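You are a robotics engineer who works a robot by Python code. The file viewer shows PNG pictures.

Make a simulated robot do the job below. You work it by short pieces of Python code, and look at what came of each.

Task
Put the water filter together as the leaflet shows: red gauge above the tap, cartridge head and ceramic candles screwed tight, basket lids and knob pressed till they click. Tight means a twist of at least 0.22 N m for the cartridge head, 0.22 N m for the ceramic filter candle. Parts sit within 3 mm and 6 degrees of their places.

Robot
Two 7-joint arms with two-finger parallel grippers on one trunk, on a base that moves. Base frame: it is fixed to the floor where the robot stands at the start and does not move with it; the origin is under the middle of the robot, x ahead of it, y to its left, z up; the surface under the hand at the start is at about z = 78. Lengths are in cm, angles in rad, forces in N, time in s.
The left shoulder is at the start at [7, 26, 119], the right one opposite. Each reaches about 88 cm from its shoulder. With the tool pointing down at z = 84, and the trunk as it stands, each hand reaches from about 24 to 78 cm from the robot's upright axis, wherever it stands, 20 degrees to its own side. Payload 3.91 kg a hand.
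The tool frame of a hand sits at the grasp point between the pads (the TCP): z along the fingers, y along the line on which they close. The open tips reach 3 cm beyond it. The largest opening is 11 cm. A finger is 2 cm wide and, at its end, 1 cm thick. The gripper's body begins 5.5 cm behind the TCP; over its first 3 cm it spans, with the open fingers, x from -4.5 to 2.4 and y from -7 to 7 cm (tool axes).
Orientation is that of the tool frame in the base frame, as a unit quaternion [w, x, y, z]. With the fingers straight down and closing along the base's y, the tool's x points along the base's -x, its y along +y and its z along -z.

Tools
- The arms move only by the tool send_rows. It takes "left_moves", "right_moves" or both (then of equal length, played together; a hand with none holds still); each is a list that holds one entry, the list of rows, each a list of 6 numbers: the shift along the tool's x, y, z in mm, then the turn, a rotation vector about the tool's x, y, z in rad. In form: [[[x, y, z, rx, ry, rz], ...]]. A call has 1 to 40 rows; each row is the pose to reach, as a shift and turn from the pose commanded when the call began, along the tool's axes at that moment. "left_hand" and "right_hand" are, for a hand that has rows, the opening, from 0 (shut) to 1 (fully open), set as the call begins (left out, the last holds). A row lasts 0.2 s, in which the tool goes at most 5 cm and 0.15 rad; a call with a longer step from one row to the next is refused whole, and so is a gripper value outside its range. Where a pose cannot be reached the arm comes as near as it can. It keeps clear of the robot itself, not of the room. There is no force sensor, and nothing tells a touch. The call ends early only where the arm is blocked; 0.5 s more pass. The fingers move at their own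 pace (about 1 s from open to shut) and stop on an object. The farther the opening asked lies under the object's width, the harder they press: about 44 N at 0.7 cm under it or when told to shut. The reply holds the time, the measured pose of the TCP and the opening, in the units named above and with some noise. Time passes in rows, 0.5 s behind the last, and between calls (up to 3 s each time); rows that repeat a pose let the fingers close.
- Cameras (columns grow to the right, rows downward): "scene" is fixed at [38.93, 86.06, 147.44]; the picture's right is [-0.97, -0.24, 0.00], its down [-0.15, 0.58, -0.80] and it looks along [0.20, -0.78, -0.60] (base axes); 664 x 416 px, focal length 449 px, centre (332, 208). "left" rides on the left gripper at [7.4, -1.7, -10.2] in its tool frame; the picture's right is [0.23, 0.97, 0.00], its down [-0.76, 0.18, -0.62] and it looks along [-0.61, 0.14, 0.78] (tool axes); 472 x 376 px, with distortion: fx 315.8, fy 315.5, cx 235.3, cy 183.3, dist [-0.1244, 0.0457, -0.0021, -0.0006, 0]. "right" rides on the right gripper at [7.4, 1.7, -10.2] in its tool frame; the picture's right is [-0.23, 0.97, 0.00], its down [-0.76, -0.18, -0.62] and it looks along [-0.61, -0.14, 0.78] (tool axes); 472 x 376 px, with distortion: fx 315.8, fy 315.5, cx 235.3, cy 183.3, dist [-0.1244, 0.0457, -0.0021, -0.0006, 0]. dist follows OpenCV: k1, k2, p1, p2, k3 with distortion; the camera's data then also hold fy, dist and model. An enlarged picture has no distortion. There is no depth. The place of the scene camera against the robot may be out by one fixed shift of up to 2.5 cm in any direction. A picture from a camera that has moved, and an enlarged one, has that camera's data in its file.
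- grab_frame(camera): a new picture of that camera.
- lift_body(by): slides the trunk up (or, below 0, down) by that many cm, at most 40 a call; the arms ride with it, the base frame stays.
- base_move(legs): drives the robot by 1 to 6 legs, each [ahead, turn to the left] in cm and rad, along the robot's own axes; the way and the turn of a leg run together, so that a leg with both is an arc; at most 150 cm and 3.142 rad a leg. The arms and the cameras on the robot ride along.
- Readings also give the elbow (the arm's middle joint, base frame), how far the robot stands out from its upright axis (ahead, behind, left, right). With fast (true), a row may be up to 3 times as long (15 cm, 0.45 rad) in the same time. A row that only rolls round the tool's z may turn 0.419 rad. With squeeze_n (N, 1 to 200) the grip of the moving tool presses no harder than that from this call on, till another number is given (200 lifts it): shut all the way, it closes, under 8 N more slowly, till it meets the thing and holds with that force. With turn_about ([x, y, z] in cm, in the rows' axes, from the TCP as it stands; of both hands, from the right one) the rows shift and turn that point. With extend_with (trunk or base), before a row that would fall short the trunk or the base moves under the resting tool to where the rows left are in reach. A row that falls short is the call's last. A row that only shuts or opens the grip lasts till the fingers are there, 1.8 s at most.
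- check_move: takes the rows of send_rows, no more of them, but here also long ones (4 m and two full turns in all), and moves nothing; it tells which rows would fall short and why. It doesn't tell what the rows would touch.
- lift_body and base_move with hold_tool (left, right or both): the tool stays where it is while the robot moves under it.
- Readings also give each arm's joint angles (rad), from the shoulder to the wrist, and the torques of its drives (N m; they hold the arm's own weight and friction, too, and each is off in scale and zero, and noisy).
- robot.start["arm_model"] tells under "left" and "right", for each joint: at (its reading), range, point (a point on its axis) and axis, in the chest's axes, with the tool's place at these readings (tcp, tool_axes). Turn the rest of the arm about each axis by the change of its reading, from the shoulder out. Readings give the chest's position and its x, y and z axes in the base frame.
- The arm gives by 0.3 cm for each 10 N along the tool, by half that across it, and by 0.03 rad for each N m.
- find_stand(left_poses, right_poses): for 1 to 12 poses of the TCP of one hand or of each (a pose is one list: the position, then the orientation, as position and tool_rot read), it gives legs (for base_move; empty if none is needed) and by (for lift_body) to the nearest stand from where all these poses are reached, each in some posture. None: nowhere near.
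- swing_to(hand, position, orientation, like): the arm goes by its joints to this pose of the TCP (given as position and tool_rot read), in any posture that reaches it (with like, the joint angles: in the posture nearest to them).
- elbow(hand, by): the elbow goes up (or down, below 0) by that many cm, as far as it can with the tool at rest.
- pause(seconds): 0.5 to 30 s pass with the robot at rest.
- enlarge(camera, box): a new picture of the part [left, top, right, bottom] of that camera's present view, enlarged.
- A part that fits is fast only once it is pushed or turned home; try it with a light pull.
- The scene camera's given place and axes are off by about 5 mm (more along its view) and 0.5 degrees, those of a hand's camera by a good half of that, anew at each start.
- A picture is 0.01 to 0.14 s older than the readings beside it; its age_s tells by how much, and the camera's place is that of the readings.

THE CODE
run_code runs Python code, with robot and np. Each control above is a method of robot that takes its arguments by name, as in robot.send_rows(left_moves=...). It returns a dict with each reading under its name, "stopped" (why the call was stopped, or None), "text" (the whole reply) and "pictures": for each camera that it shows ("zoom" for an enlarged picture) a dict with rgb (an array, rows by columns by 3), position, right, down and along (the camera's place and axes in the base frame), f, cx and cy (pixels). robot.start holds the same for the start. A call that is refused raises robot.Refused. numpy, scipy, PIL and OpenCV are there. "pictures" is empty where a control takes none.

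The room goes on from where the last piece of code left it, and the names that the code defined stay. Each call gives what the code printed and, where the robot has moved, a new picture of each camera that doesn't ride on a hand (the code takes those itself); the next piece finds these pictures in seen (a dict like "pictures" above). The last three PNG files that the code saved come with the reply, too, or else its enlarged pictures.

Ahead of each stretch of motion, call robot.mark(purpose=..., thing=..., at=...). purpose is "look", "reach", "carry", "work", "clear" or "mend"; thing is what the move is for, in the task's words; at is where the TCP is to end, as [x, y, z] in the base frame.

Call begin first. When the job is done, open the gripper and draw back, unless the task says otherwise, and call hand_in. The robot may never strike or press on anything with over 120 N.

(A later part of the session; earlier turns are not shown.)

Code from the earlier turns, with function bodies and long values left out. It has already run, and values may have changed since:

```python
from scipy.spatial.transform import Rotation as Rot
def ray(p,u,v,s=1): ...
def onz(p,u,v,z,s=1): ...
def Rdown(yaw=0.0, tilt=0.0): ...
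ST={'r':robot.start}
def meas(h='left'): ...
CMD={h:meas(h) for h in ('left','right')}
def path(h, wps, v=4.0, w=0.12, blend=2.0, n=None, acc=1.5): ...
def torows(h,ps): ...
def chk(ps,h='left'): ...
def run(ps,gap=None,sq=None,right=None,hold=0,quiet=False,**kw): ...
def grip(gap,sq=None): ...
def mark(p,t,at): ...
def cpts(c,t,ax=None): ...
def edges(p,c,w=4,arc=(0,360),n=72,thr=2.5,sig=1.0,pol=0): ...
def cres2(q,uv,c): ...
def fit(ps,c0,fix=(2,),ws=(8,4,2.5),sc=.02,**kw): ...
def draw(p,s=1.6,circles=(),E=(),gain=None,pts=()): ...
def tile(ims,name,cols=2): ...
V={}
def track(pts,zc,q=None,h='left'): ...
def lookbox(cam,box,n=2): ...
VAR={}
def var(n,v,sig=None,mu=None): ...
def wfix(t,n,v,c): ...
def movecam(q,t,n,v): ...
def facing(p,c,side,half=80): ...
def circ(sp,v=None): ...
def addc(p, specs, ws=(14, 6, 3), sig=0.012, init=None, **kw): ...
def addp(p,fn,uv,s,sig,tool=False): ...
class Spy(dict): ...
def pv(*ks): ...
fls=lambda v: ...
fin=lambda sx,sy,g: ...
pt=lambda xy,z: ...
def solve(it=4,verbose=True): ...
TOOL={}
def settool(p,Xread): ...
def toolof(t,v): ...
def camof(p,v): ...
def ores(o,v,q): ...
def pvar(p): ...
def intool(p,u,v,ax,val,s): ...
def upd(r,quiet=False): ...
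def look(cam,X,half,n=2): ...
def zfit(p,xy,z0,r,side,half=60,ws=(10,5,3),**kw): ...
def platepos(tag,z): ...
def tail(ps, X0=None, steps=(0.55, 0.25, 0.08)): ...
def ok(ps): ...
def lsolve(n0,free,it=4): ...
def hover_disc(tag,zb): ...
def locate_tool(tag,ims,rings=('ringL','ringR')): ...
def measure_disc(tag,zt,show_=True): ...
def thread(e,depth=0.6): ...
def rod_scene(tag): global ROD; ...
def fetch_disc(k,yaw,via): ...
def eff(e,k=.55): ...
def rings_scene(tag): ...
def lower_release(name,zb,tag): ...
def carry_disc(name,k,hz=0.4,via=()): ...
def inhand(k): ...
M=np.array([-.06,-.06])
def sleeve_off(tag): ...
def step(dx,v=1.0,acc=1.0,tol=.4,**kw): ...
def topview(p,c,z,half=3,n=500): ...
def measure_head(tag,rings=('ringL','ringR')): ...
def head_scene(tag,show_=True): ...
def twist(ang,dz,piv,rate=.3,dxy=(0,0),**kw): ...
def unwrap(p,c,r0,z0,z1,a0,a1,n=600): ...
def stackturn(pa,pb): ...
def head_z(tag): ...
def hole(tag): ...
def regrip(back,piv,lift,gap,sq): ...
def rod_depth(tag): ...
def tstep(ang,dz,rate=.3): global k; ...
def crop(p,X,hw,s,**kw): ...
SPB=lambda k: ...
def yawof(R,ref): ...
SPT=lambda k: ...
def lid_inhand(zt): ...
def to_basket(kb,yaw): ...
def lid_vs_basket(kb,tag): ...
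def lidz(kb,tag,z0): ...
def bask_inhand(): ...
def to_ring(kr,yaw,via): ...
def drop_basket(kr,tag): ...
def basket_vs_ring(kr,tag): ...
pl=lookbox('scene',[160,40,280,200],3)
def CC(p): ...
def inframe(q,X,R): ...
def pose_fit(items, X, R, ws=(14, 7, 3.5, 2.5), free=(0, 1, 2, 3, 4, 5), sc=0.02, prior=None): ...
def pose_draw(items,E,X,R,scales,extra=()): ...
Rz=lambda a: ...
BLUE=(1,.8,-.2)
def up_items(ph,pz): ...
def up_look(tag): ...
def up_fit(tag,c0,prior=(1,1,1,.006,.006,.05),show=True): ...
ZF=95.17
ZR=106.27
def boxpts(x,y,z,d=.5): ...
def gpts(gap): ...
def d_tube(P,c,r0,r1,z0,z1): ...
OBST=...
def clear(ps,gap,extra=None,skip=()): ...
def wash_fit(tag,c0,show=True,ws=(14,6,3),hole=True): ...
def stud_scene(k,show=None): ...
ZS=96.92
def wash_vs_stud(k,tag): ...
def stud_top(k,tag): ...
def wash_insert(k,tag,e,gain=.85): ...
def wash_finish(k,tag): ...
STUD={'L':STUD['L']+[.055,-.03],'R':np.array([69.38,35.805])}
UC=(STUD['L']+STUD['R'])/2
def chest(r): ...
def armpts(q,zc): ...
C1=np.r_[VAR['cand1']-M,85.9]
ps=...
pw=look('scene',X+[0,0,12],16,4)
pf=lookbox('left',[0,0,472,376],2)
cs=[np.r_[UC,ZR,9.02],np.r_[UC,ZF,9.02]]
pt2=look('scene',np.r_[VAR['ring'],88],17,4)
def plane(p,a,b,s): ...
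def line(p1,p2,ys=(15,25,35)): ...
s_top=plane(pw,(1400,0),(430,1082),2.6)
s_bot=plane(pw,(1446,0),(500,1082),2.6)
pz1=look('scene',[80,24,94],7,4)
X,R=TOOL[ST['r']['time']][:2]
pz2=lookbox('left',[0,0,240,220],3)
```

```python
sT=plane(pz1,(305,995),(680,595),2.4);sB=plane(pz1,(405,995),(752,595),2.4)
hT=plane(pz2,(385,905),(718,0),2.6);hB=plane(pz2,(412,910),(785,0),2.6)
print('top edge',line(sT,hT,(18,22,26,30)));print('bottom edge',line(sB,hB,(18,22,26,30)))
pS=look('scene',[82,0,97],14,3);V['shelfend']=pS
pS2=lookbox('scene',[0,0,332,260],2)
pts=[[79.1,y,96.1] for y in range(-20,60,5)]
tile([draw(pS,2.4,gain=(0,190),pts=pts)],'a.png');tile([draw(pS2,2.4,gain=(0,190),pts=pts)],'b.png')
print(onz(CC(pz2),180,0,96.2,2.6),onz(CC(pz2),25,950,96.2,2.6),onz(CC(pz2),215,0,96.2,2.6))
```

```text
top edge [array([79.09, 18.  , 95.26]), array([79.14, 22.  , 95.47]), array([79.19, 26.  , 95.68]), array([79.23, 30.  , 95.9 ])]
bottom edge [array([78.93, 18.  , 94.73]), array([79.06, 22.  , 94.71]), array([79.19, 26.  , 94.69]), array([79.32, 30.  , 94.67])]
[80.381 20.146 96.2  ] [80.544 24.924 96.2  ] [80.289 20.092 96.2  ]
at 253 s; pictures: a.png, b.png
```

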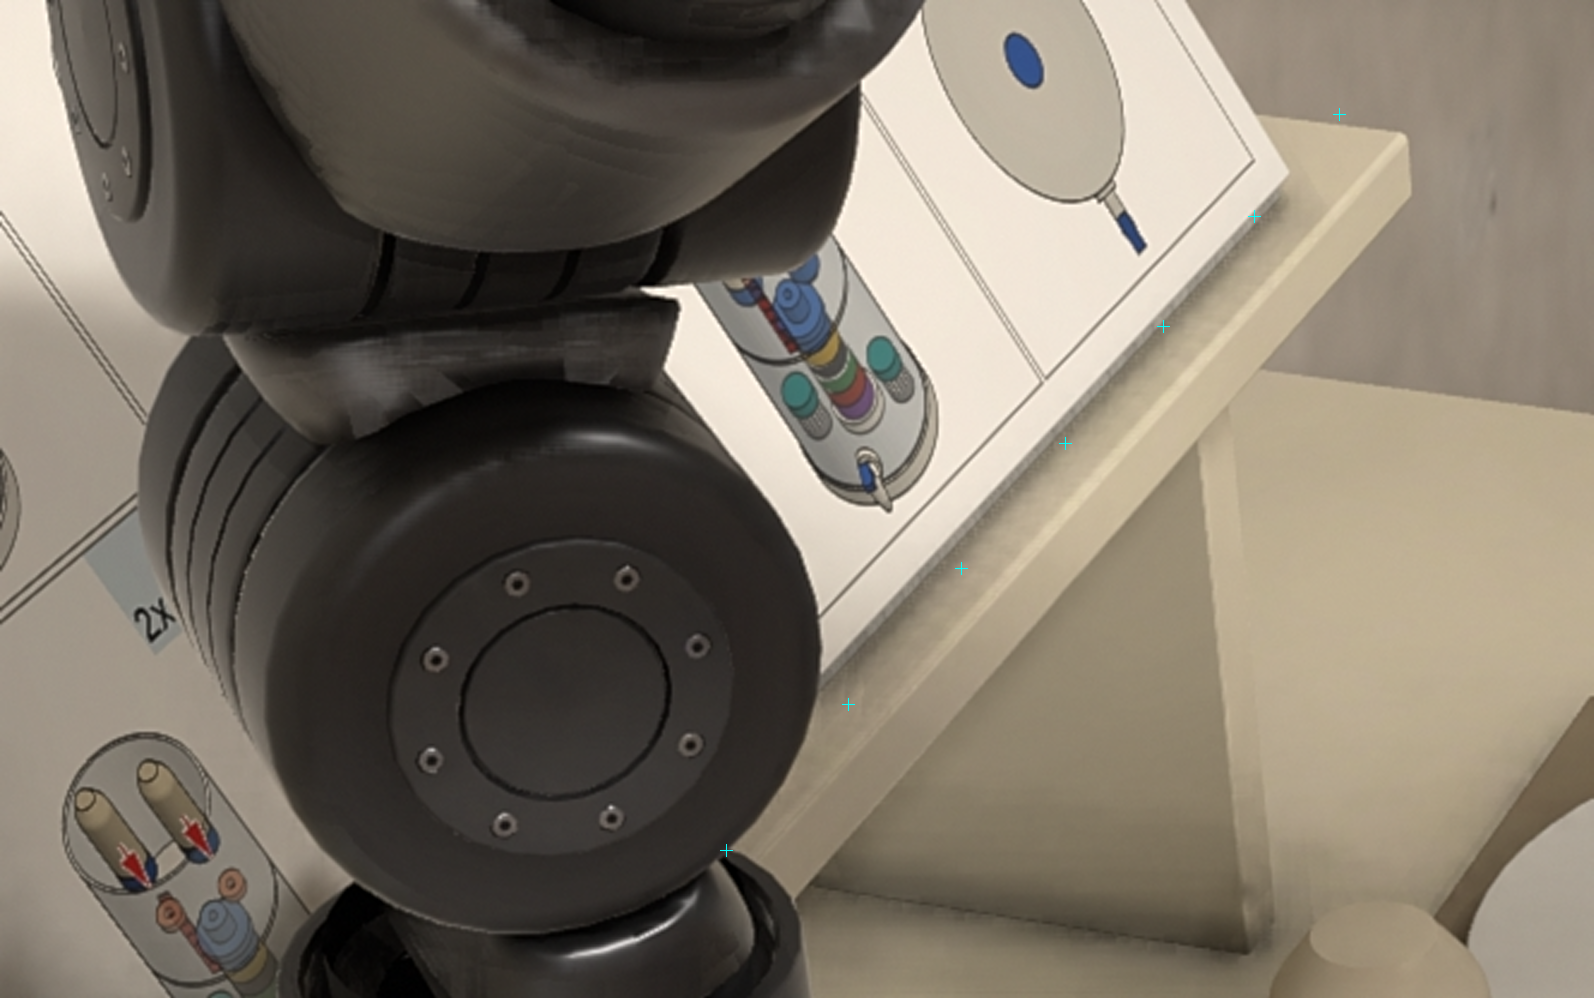

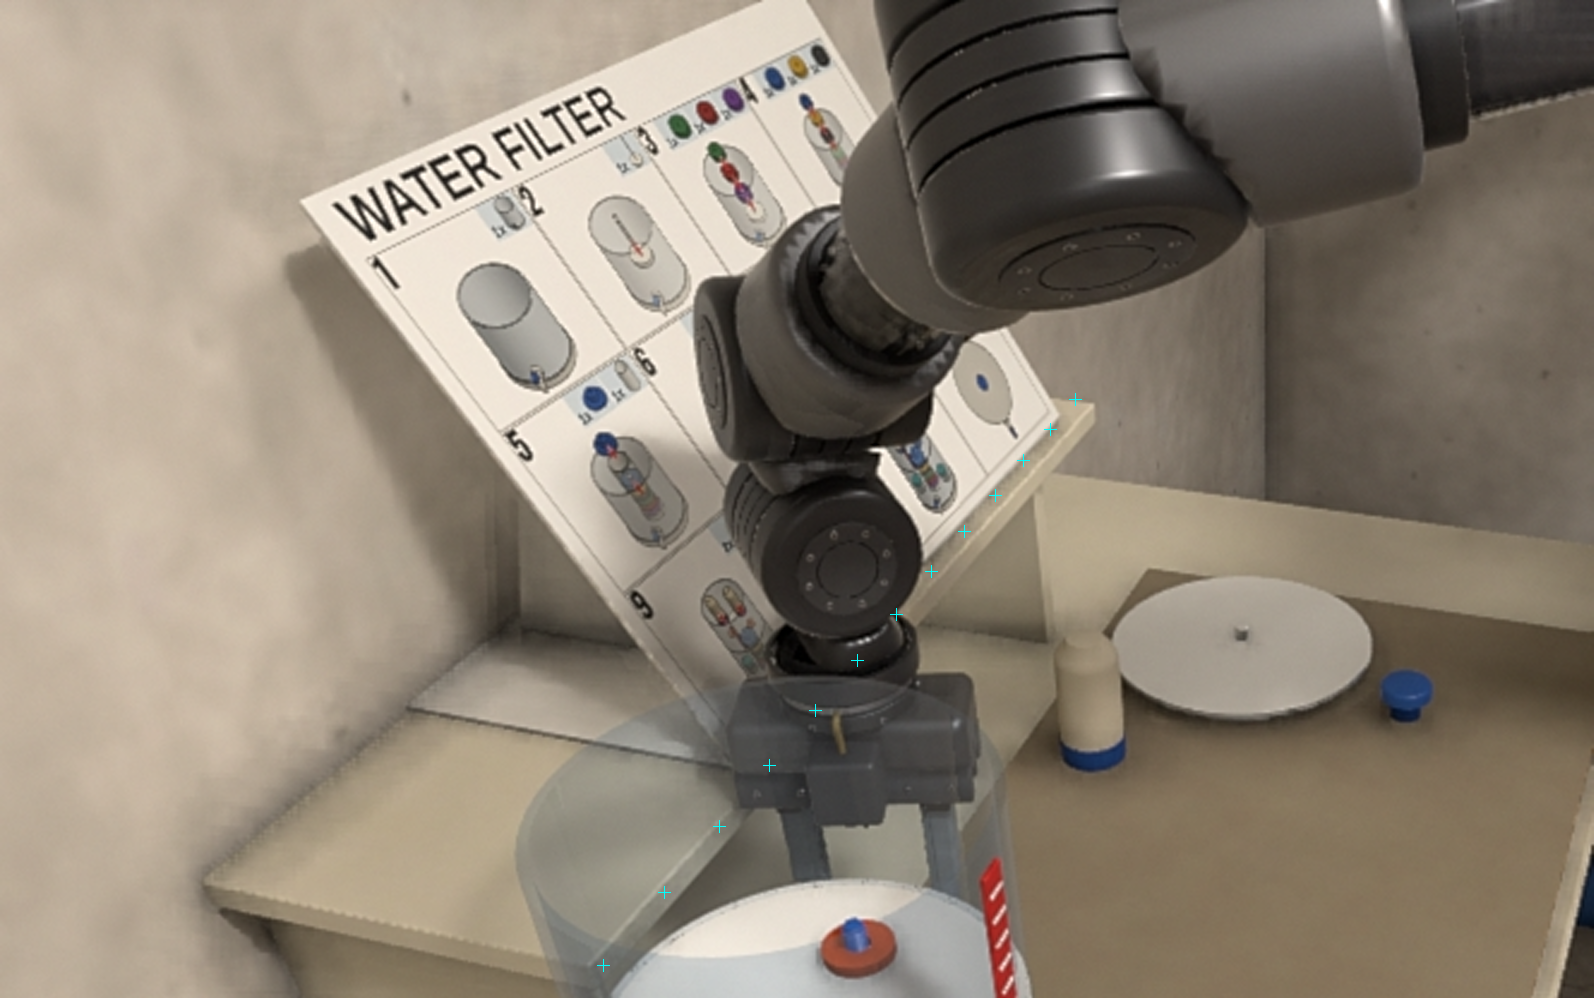

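```python
AS=np.radians(-2.0);Rs=Rz(AS);S0=np.array([79.15,25,0])
q=CC(pS2);o,d=ray(q,722,765,2.4);bl=o+d*(96.4-o[2])/d[2];o,d=ray(q,300,203,2.4);tl=o+d*((bl-o)@Rs[:,1])/(d@Rs[:,1]);print('leaflet',bl,tl,(bl-S0)@Rs,(tl-S0)@Rs)
print('shelf ends',onz(q,1092,403,96.3,2.4),onz(q,585,965,96.3,2.4), (onz(q,1092,403,96.3,2.4)-S0)@Rs,(onz(q,585,965,96.3,2.4)-S0)@Rs)
print('bracket',onz(CC(pS),1255,950,78.6,2.4))
a_=(bl-S0)@Rs;b_=(tl-S0)@Rs;LN=np.array([-(b_[2]-a_[2]),b_[0]-a_[0]]);LN/=np.linalg.norm(LN)
def d_shelf(P):
    Q=(P-S0)@Rs;dd=np.stack([-Q[:,0],np.maximum(-47-Q[:,1],Q[:,1]-16),np.maximum(94.6-Q[:,2],Q[:,2]-96.35)],1)
    return np.where((dd<0).all(1),dd.max(1),np.linalg.norm(np.maximum(dd,0),axis=1)).min()
def d_leaf(P):
    Q=(P-S0)@Rs;dd=np.stack([(Q[:,[0,2]]-[1.1,96.3])@LN,np.maximum(-42-Q[:,1],Q[:,1]-2.5),np.maximum(96.3-Q[:,2],Q[:,2]-b_[2]-1)],1)
    return np.where((dd<0).all(1),dd.max(1),np.linalg.norm(np.maximum(dd,0),axis=1)).min()
OBST['shelf']=d_shelf;OBST['leaflet']=d_leaf
def gpts(gap):
    h=gap/2;P=[boxpts((-2.3,2.3),(-5.55,5.55),(-9.9,-5.3),.35),boxpts((-4.55,-2.3),(-1.45,1.45),(-9.2,-5.5),.35),boxpts((6.3,9.7),(-3,-.5),(-13,-9.3)),boxpts((3,6.5),(-2,0),(-13,-10.5))]
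    for s in(1,-1):
        for b in(boxpts((-1.1,1.1),(h,h+1.0),(1,3),.3),boxpts((-1.1,1.1),(h,h+1.5),(-4.2,1),.3),boxpts((-1.3,1.3),(h,h+1.7),(-5.3,-4.2),.3)):P.append(b*[1,s,1])
    a=np.linspace(0,2*np.pi,50)
    for r_,z0,z1 in((3.6,-15,-9.9),(4.8,-22.6,-15.3),(5.8,-31,-23)):P+=[np.stack([r_*np.cos(a),r_*np.sin(a),0*a+z],1) for z in np.arange(z0,z1,.5)]
    return np.vstack(P)
def at(X,R,gap=5.2):
    P=X+gpts(gap)@R.T;return {k:round(float(f(P)),2) for k,f in OBST.items() if k[:4]!='cand'}
print('now',at(*CMD['left']))
for k in('cand1','cand2'):
    for z in(85.7,):
        for yw in(-.9,-.75,-.6,-.5,-.4,-.3,-.15,0):print(k,z,yw,at(np.r_[VAR[k],z],Rdown(yw)))
```

```text
leaflet [81.118 25.896 96.4  ] [ 95.235  25.403 122.507] [ 1.935  0.964 96.4  ] [ 16.061   0.964 122.507]
shelf ends [ 77.543 -19.181  96.3  ] [79.674 40.355 96.3  ] [ -0.064 -44.21   96.3  ] [-0.012 15.364 96.3  ]
bracket [ 80.778 -15.595  78.6  ]
now {'tank': 1.91, 'shelf': -0.46, 'leaflet': 0.09}
cand1 85.7 -0.9 {'tank': -0.22, 'shelf': -0.41, 'leaflet': 0.75}
cand1 85.7 -0.75 {'tank': -0.2, 'shelf': -0.07, 'leaflet': 1.19}
cand1 85.7 -0.6 {'tank': 0.69, 'shelf': 0.39, 'leaflet': 1.67}
cand1 85.7 -0.5 {'tank': 0.38, 'shelf': 0.59, 'leaflet': 1.62}
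cand1 85.7 -0.4 {'tank': 0.05, 'shelf': 0.54, 'leaflet': 1.6}
cand1 85.7 -0.3 {'tank': -0.2, 'shelf': 0.54, 'leaflet': 1.6}
cand1 85.7 -0.15 {'tank': -0.22, 'shelf': 0.62, 'leaflet': 1.64}
cand1 85.7 0 {'tank': -0.19, 'shelf': 0.71, 'leaflet': 1.68}
cand2 85.7 -0.9 {'tank': 26.14, 'shelf': -0.38, 'leaflet': 0.76}
cand2 85.7 -0.75 {'tank': 27.28, 'shelf': -0.03, 'leaflet': 0.92}
cand2 85.7 -0.6 {'tank': 27.7, 'shelf': 0.43, 'leaflet': 1.23}
cand2 85.7 -0.5 {'tank': 27.53, 'shelf': 0.62, 'leaflet': 1.51}
cand2 85.7 -0.4 {'tank': 27.44, 'shelf': 0.57, 'leaflet': 1.62}
cand2 85.7 -0.3 {'tank': 27.41, 'shelf': 0.57, 'leaflet': 1.61}
cand2 85.7 -0.15 {'tank': 27.51, 'shelf': 0.65, 'leaflet': 1.65}
cand2 85.7 0 {'tank': 27.76, 'shelf': 0.74, 'leaflet': 1.69}
at 253 s; pictures: none, as the robot has not moved
```

```python
YC2=-.2;Rc=Rdown(YC2);C2=np.r_[VAR['cand2']-M*[0,1],85.7]
X,R=CMD['left']
wp=[(X+[-.3,-.2,2.5],Rdown(-4.41)),(np.r_[69.5,20,98],Rdown(-4.1)),(np.r_[65,13,100],Rdown(-3.3)),(np.r_[64.5,5,99],Rdown(-2.1)),(np.r_[67.5,-.5,96],Rdown(-1.0)),(C2+[-1.6,0,6.5],Rc),(C2+[-1.1,0,2.5],Rc),(C2,Rc)]
ps=tail(path('left',wp,v=3.2,w=.148,blend=1.6,acc=1.2))
print(len(ps))
for p in ps: print(p[0].round(1),round(yawof(p[1],-2.3),2),at(*p))
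clear(ps,5.4);ok(ps)
p_=lookbox('scene',[160,40,280,200],3);print('leaflet corner unchanged?',np.abs(p_['rgb'][380:415,200:300]-pl['rgb'][380:415,200:300]).mean(), np.abs(p_['rgb'][60:200,10:160]-pl['rgb'][60:200,10:160]).mean())
```

```text
37
[74.1 24.6 91.2] -4.41 {'tank': 2.03, 'shelf': 0.22, 'leaflet': 0.29}
[73.7 24.3 92.9] -4.39 {'tank': 2.44, 'shelf': 1.22, 'leaflet': 1.4}
[72.2 22.7 95. ] -4.29 {'tank': 3.45, 'shelf': 2.73, 'leaflet': 3.05}
[70.5 21.  96.9] -4.17 {'tank': 5.14, 'shelf': 4.52, 'leaflet': 4.78}
[69.1 19.4 98.2] -4.04 {'tank': 6.26, 'shelf': 6.04, 'leaflet': 6.13}
[68.3 18.2 98.5] -3.89 {'tank': 6.99, 'shelf': 7.17, 'leaflet': 7.15}
[67.5 16.9 98.9] -3.74 {'tank': 8.01, 'shelf': 8.37, 'leaflet': 8.0}
[66.7 15.6 99.3] -3.6 {'tank': 9.3, 'shelf': 9.63, 'leaflet': 8.6}
[65.9 14.4 99.6] -3.45 {'tank': 10.85, 'shelf': 10.86, 'leaflet': 9.39}
[65.1 13.1 99.9] -3.31 {'tank': 12.45, 'shelf': 12.04, 'leaflet': 10.27}
[64.9 12.1 99.9] -3.16 {'tank': 13.27, 'shelf': 12.62, 'leaflet': 10.67}
[64.9 11.1 99.8] -3.02 {'tank': 14.04, 'shelf': 12.13, 'leaflet': 10.8}
[64.8 10.2 99.6] -2.87 {'tank': 14.96, 'shelf': 11.68, 'leaflet': 11.11}
[64.8  9.2 99.5] -2.73 {'tank': 15.32, 'shelf': 11.27, 'leaflet': 10.99}
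[64.7  8.2 99.4] -2.58 {'tank': 15.12, 'shelf': 10.85, 'leaflet': 10.63}
[64.6  7.3 99.3] -2.44 {'tank': 15.13, 'shelf': 10.49, 'leaflet': 10.32}
[64.6  6.3 99.2] -2.29 {'tank': 15.38, 'shelf': 10.2, 'leaflet': 10.07}
[64.5  5.3 99. ] -2.15 {'tank': 15.9, 'shelf': 9.99, 'leaflet': 9.88}
[64.8  4.5 98.7] -2.0 {'tank': 16.5, 'shelf': 9.56, 'leaflet': 9.44}
[65.2  3.8 98.3] -1.86 {'tank': 17.26, 'shelf': 9.05, 'leaflet': 8.9}
[65.6  3.1 97.9] -1.71 {'tank': 18.21, 'shelf': 8.65, 'leaflet': 8.46}
[66.   2.3 97.5] -1.57 {'tank': 19.03, 'shelf': 8.26, 'leaflet': 8.03}
[66.3  1.6 97.2] -1.42 {'tank': 20.08, 'shelf': 7.75, 'leaflet': 7.5}
[66.7  0.9 96.8] -1.28 {'tank': 21.34, 'shelf': 7.32, 'leaflet': 7.08}
[67.1  0.2 96.4] -1.13 {'tank': 22.8, 'shelf': 6.99, 'leaflet': 6.73}
[67.6 -0.5 95.9] -0.99 {'tank': 24.34, 'shelf': 6.69, 'leaflet': 6.34}
[68.2 -0.9 95.2] -0.84 {'tank': 25.71, 'shelf': 6.08, 'leaflet': 5.88}
[68.9 -1.2 94.6] -0.7 {'tank': 26.29, 'shelf': 5.38, 'leaflet': 5.58}
[69.6 -1.6 93.9] -0.55 {'tank': 26.45, 'shelf': 4.79, 'leaflet': 5.35}
[70.3 -2.  93.2] -0.41 {'tank': 26.72, 'shelf': 3.92, 'leaflet': 4.88}
[71.  -2.3 92.5] -0.26 {'tank': 27.13, 'shelf': 2.96, 'leaflet': 3.94}
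[71.5 -2.5 90.4] -0.2 {'tank': 27.34, 'shelf': 1.99, 'leaflet': 2.56}
[72.  -2.5 87.7] -0.2 {'tank': 27.36, 'shelf': 1.42, 'leaflet': 2.01}
[72.5 -2.5 86.5] -0.2 {'tank': 27.38, 'shelf': 0.95, 'leaflet': 1.64}
[72.7 -2.5 86. ] -0.2 {'tank': 27.39, 'shelf': 0.74, 'leaflet': 1.55}
[72.8 -2.5 85.8] -0.2 {'tank': 27.4, 'shelf': 0.65, 'leaflet': 1.61}
[72.8 -2.5 85.7] -0.2 {'tank': 27.4, 'shelf': 0.62, 'leaflet': 1.63}
clearance {'tank': (1.92, 0), 'cand1': (0.59, 0), 'cand2': (0.45, 31), 'shelf': (-0.29, 0), 'leaflet': (0.11, 0)}
Traceback (most recent call last):
  File "code144", line 7, in <module>
    clear(ps,5.4);ok(ps)
                  ~~^^^^
  File "code44", line 12, in ok
    if 'short' in t or 'every row' not in t: raise RuntimeError(t)
                                             ^^^^^^^^^^^^^^^^^^^^^
RuntimeError: left hand would fall short: row 25, 26, 27, 28, 29, 30, 31, 32, 33, 34, 35, 36, 37 (row 25: joint 3, 7 at its end (1 is at the shoulder); short by 0.2 cm and 1.169 rad; another posture of the arm reaches the last pose; with extend_with the robot looks for a place from which the rows are in reach)
at 253 s; pictures: scene
```

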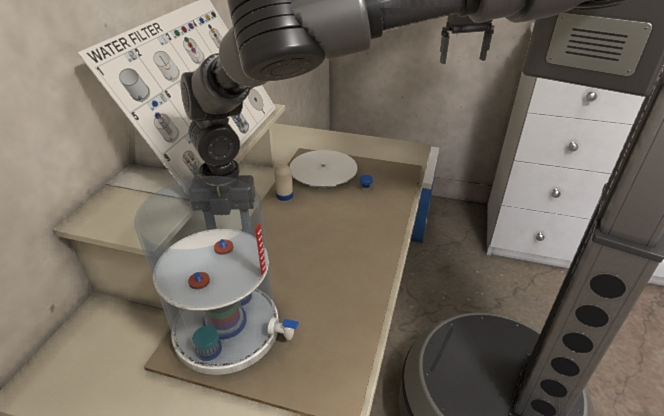

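```python
def torows(h,ps):
    X0,R0=CMD[h];out=[];prev=np.zeros(3)
    for X,R in ps:
        v=Rot.from_matrix(R0.T@R).as_rotvec();a=np.linalg.norm(v)
        if a>1e-6:
            v2=v*(1-2*np.pi/a)
            if np.linalg.norm(v2-prev)<np.linalg.norm(v-prev):v=v2
        prev=v;out.append([float(x) for x in np.r_[R0.T@(X-X0)*10,v]])
    return out
rows=np.array(torows('left',ps));print(np.linalg.norm(np.diff(rows[:,3:],axis=0),axis=1).max())
ok(ps);print('ok')
print('leaflet unchanged?',np.abs(lookbox('scene',[160,40,280,200],3)['rgb'][60:200,10:160]-pl['rgb'][60:200,10:160]).mean())
```

```text
0.1451701501738958
ok
leaflet unchanged? 7.0565023
at 253 s; pictures: scene, 2021_zoom.png, 2022_zoom.png, 2023_zoom.png
```

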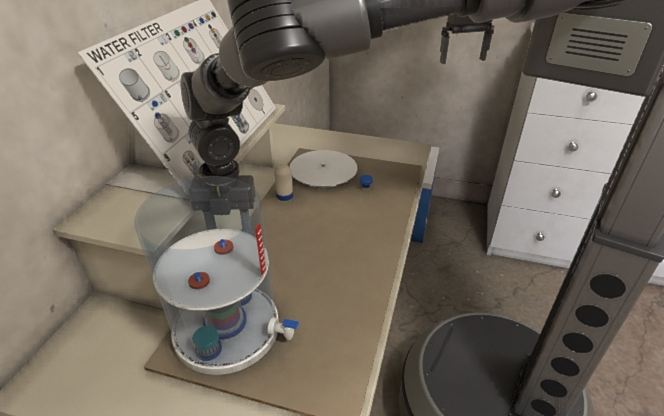

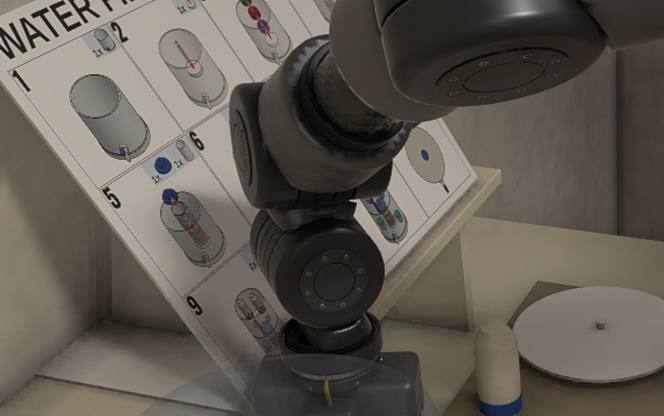

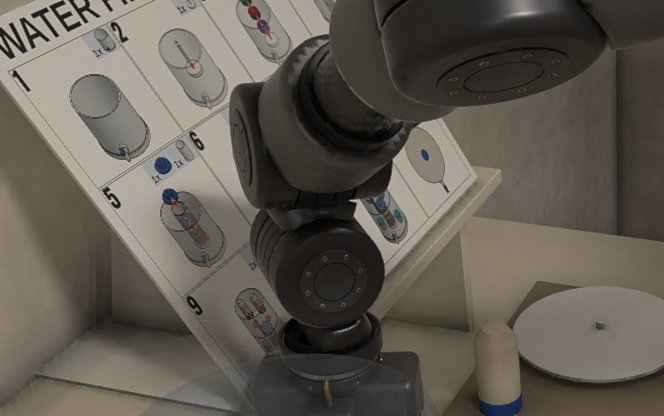

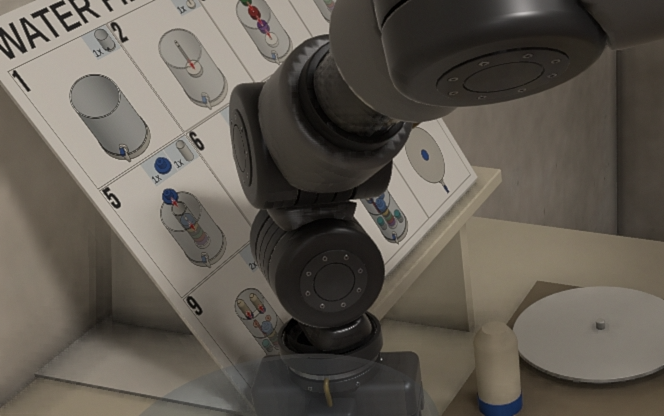

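```python
wp2=wp[:6];ps=ok(path('left',wp2,v=3.2,w=.148,blend=1.6,acc=1.2));print(len(ps));clear(ps,5.4)
mark('mend','ceramic filter candle',wp2[-1][0])
run(ps,gap=5.6,sq=35)
def cand_look(tag,c0,name='a.png'):
    ph=look('left',c0+[0,0,3.0],5.5,4);V[tag,'h']=ph
    c=np.r_[c0,2.05];cb,Eb,st=fit(ph,c,fix=(2,3),ws=(12,6,3),arc=facing(ph,c,'near',60),pol=BLUE)
    c2=np.r_[cb[:2],c0[2]+8.97,1.15]
    X,R=toolof(ph['t'],VAR);print(tag,'base',cb,st,'in tool',R.T@(cb[:3]-X))
    pf=lookbox('left',[0,0,472,376],2);V[tag,'f']=pf
    tile([draw(ph,1.9,E=Eb,circles=[np.r_[cb[:2],c0[2]+1.5,2.05]],gain=(5,170)),draw(pf,1.9,circles=[c2,np.r_[cb[:2],c0[2]+7.5,2.0]],gain=(5,170),pts=[S0+Rs@[0,y,z] for y in range(-45,15,3) for z in(94.7,96.3)])],name);return cb[:3]
cb=cand_look('C2a',np.r_[VAR['cand2'],78.94])
X,R=CMD['left'];p_=look('scene',X+[3,0,3],10,3);tile([draw(p_,2.2,gain=(0,190),pts=[S0+Rs@[0,y,z] for y in range(-45,15,3) for z in(94.7,96.3)])],'b.png')
```

```text
33
clearance {'tank': (1.92, 0), 'cand1': (0.59, 0), 'cand2': (1.37, 32), 'shelf': (-0.29, 0), 'leaflet': (0.11, 0)}
t 259.8 stop None L [71.363 -2.553 92.084] read-cmd [ 0.036 -0.077 -0.13 ] cam-cmd [ 0.202 -0.082 -0.102] rerr [-0.001  0.01   0.001] gap 5.54 q [ 1.246  0.19  -1.63   0.855 -1.274 -0.154  2.321] tau [23.44, 0.47, 5.66, 1.58, 0.17, 0.1, -0.15] zc 138.3
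C2a base [72.739 -2.562 78.94   2.05 ] (24, 0.018) in tool [-1.473  0.294 13.13 ]
at 260 s; pictures: scene, a.png, b.png
```

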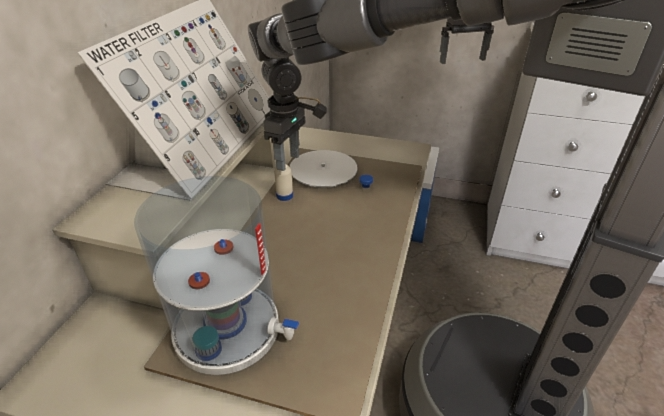

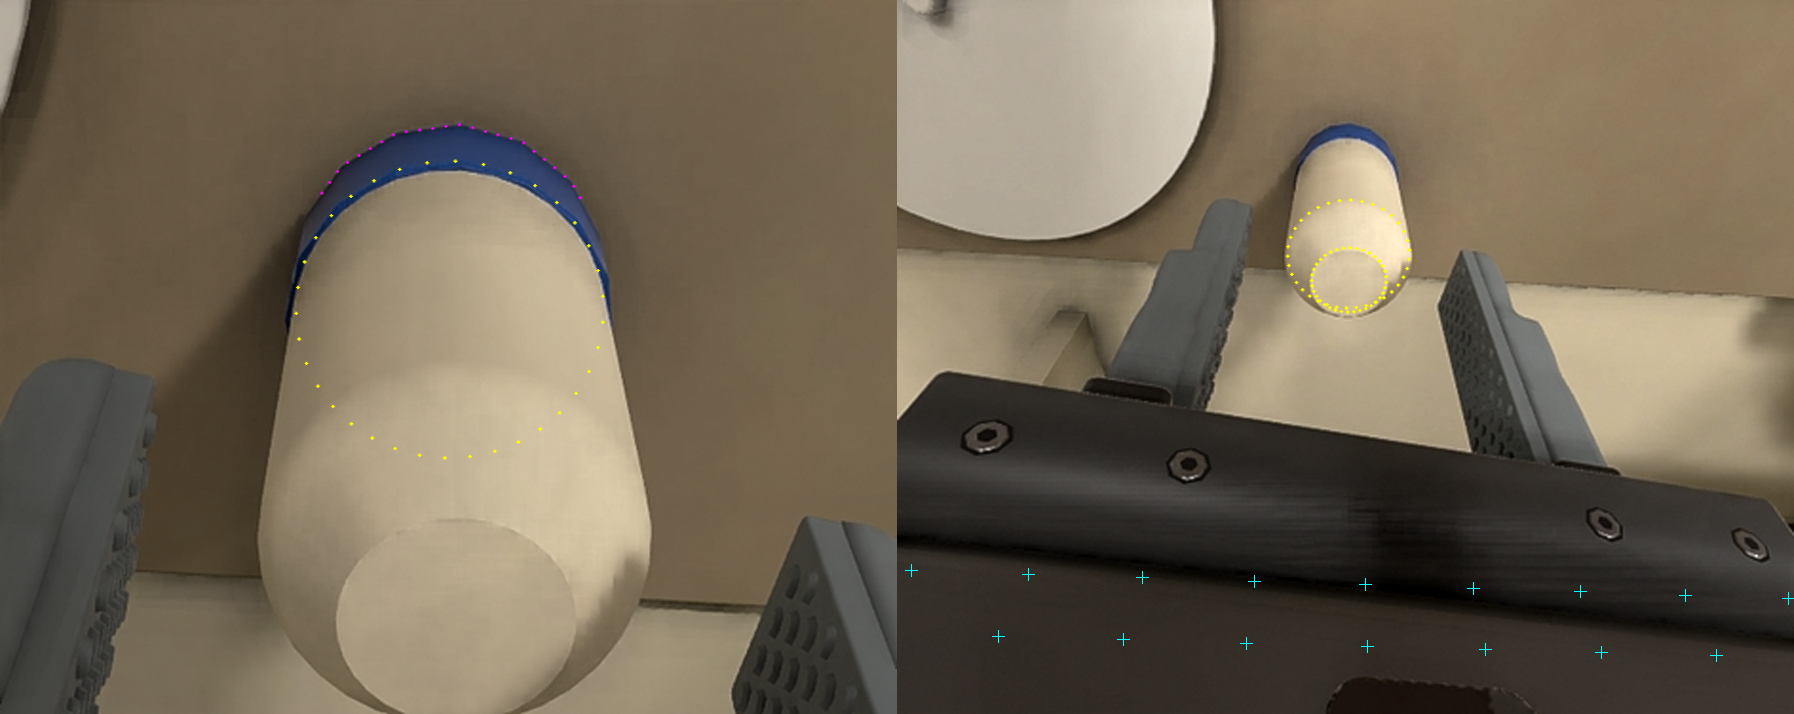

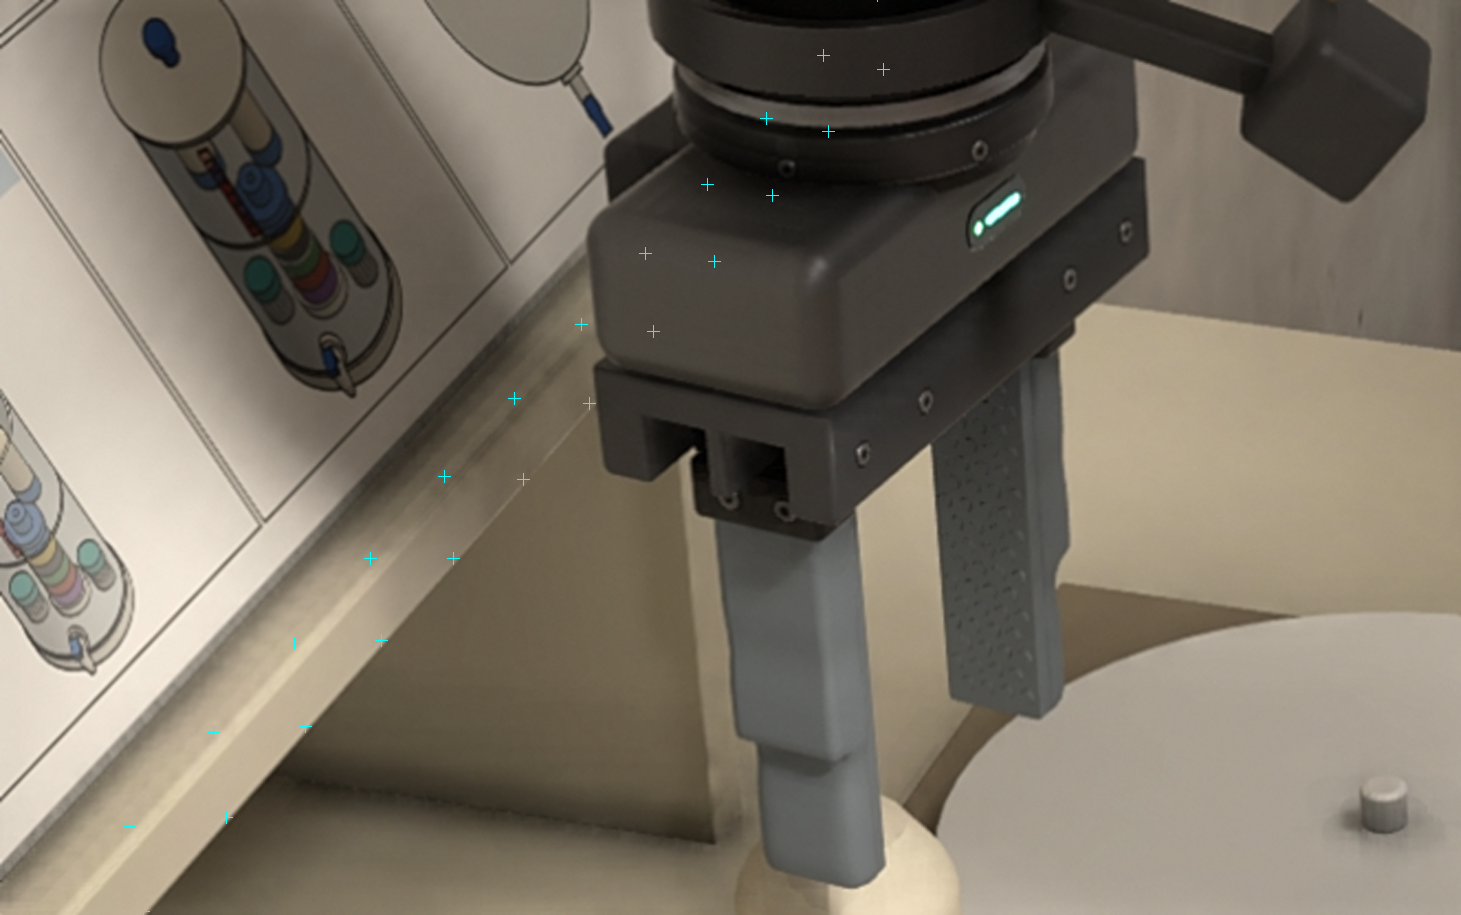

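```python
C2=np.r_[72.80,-2.50,85.75];Rc=Rot.from_rotvec([0,-.003,0]).as_matrix()@Rdown(YC2)
ps=tail(path('left',[(C2+[-1.1,.1,2.6],Rc),(C2,Rc)],v=2.0,w=.1,blend=1.2,acc=.9));clear(ps,5.6);ok(ps)
mark('reach','ceramic filter candle',C2)
run(ps)
cb=cand_look('C2b',np.r_[72.8,-2.55,78.94])
ps_=look('scene',np.r_[72.8,-2.55,83],5,6);V['C2b','s']=ps_
tile([draw(ps_,2.2,circles=[np.r_[cb,2.1],np.r_[cb[:2],80.4,2.1]])],'b.png')
```

```text
clearance {'tank': (27.29, 2), 'cand1': (20.74, 7), 'cand2': (0.57, 1), 'shelf': (0.69, 7), 'leaflet': (1.58, 5)}
t 261.9 stop None L [72.825 -2.574 85.67 ] read-cmd [ 0.02 -0.05 -0.09] cam-cmd [ 0.031 -0.097 -0.07 ] rerr [ 0.002  0.004 -0.001] gap 5.54 q [ 1.162 -0.037 -1.85   0.309 -1.103  0.106  2.096] tau [21.79, -0.82, 2.35, 0.2, 0.15, -0.03, -0.08] zc 138.23
C2b base [72.663 -2.522 78.94   2.05 ] (24, 0.022) in tool [0.158 0.007 6.73 ]
at 262 s; pictures: scene, a.png, b.png
```

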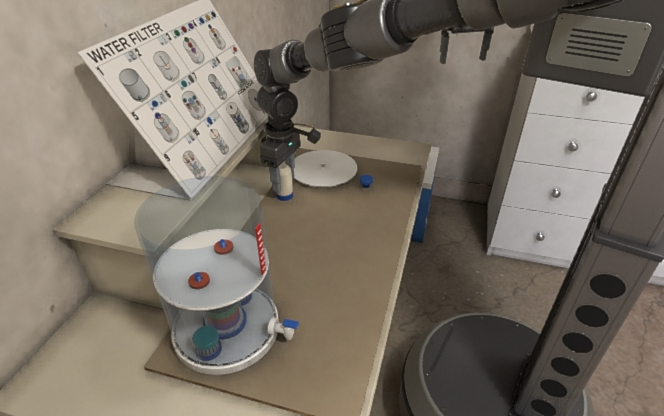

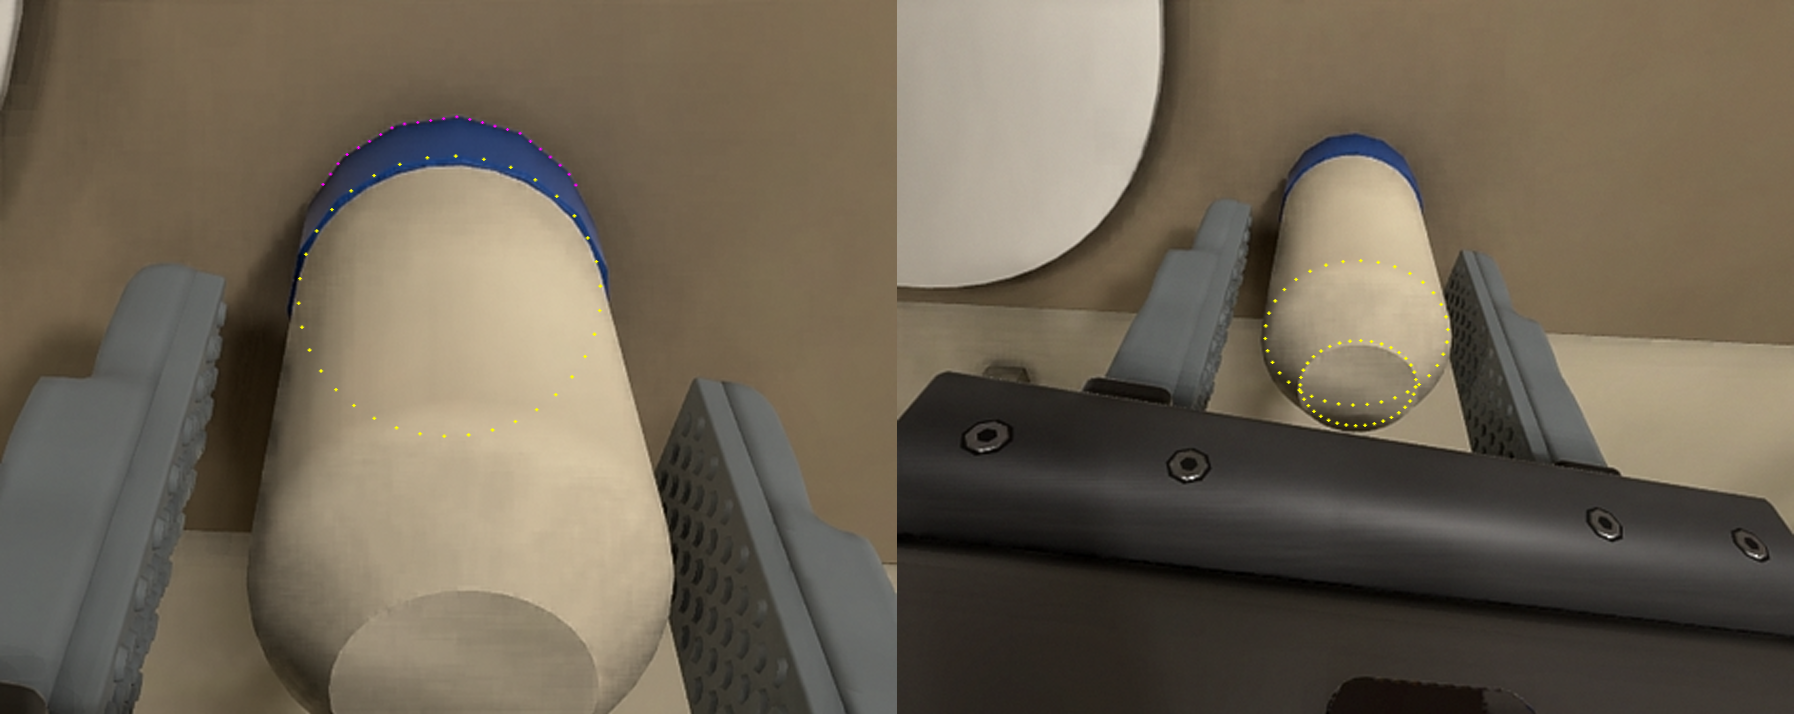

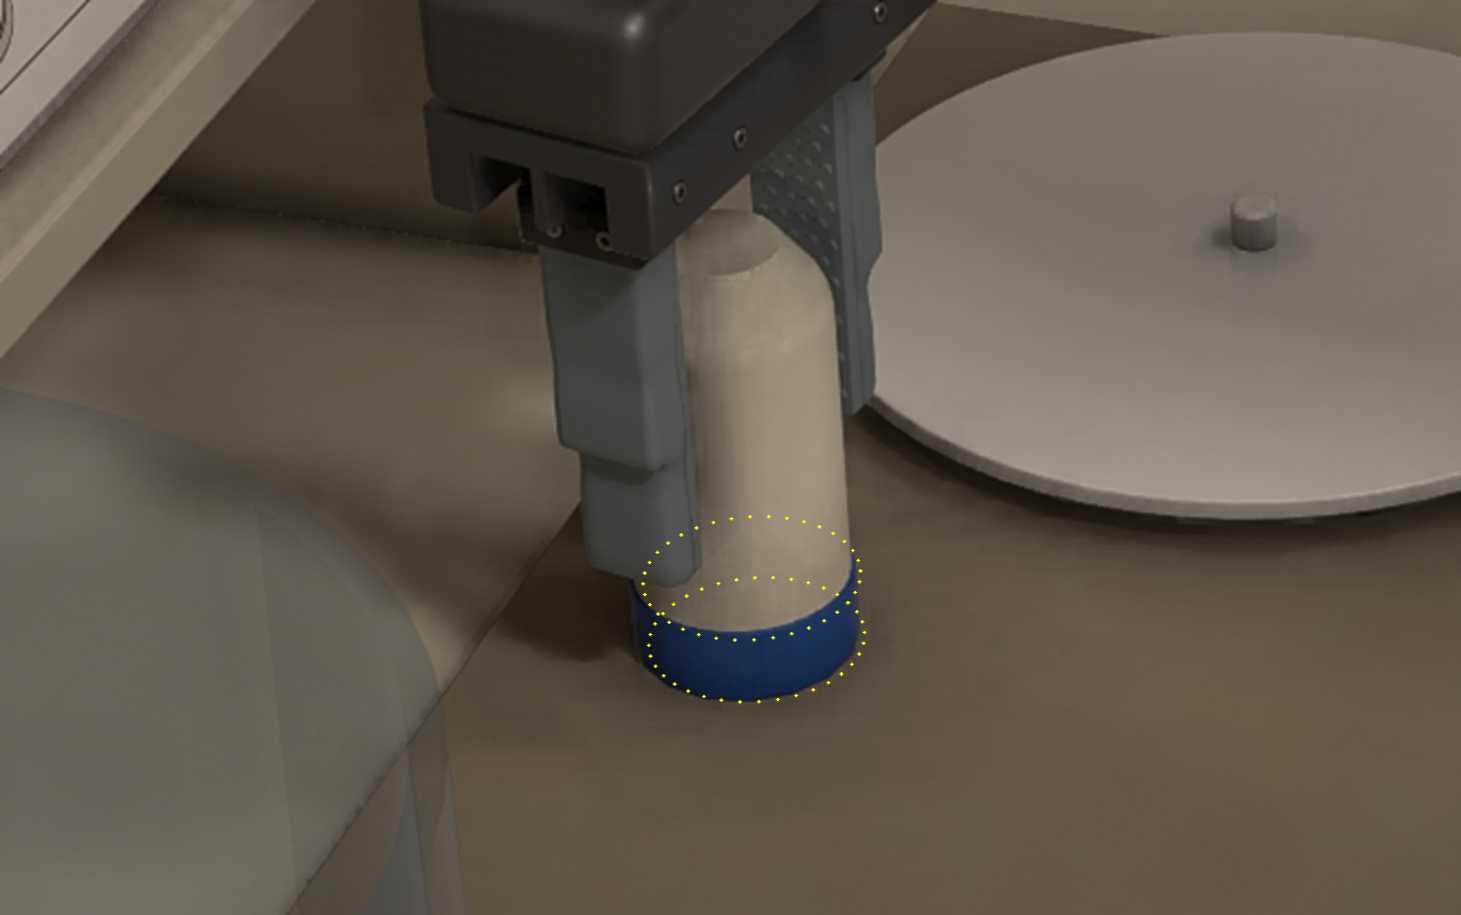

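```python
grip(0,35)
c0=np.r_[72.8,-2.53,78.94]
def cand_pics(tag,c0):
    V[tag,'hb']=look('left',c0+[0,0,1.0],3.6,4);V[tag,'ht']=look('left',c0+[0,0,8.6],2.6,4);V[tag,'s']=look('scene',c0+[0,0,3],4,6)
cand_pics('C2c',c0)
hb,ht,sc_=[V['C2c',k] for k in('hb','ht','s')]
ct,Et,st=fit(ht,[72.76,-2.53,87.91,1.15],fix=(2,),ws=(12,6,3),arc=(0,360),thr=1.0);print('top',ct,st)
cj,Ej,st=fit([hb],[72.8,-2.53,80.44,2.03],fix=(2,),ws=(10,5,3),arc=facing(hb,c0,'near',75),pol=(-1,-1,-.5));print('junction hand',cj,st)
cj2,Ej2,st=fit([sc_],[72.8,-2.53,80.44,2.03],fix=(2,),ws=(6,4,3),arc=facing(sc_,c0,'near',75),pol=(-1,-1,-.5));print('junction scene',cj2,st)
cb,Eb,st=fit(hb,[72.8,-2.53,78.94,2.18],fix=(2,),ws=(10,5,3),arc=facing(hb,c0,'near',75),pol=BLUE,n=144);print('base hand',cb,st)
cb2,Eb2,st=fit(sc_,[72.8,-2.53,78.94,2.18],fix=(2,),ws=(6,4,3),arc=facing(sc_,c0,'near',80),pol=BLUE,n=144);print('base scene',cb2,st)
tile([draw(hb,1.9,E=Ej+Eb,gain=(5,170)),draw(ht,1.9,E=Et,gain=(5,170)),crop(sc_,c0+[0,0,1],350,3,E=Ej2+Eb2)],'a.png')
```

```text
t 262.8 stop None L [72.853 -2.575 85.653] read-cmd [ 0.05 -0.05 -0.11] cam-cmd [ 0.055 -0.101 -0.084] rerr [ 0.002  0.005 -0.001] gap 4.07 q [ 1.162 -0.044 -1.862  0.295 -1.101  0.122  2.096] tau [22.5, -0.98, 2.32, 0.08, 0.15, 0.0, -0.17] zc 138.23
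top [72.84  -2.566 87.91   1.204] (69, 0.002)
junction hand [72.858 -2.555 80.44   2.115] (30, 0.003)
junction scene [72.91  -2.724 80.44   2.097] (30, 0.003)
base hand [72.833 -2.555 78.94   2.195] (53, 0.01)
base scene [72.86  -2.589 78.94   2.148] (63, 0.009)
at 263 s; pictures: scene, a.png
```

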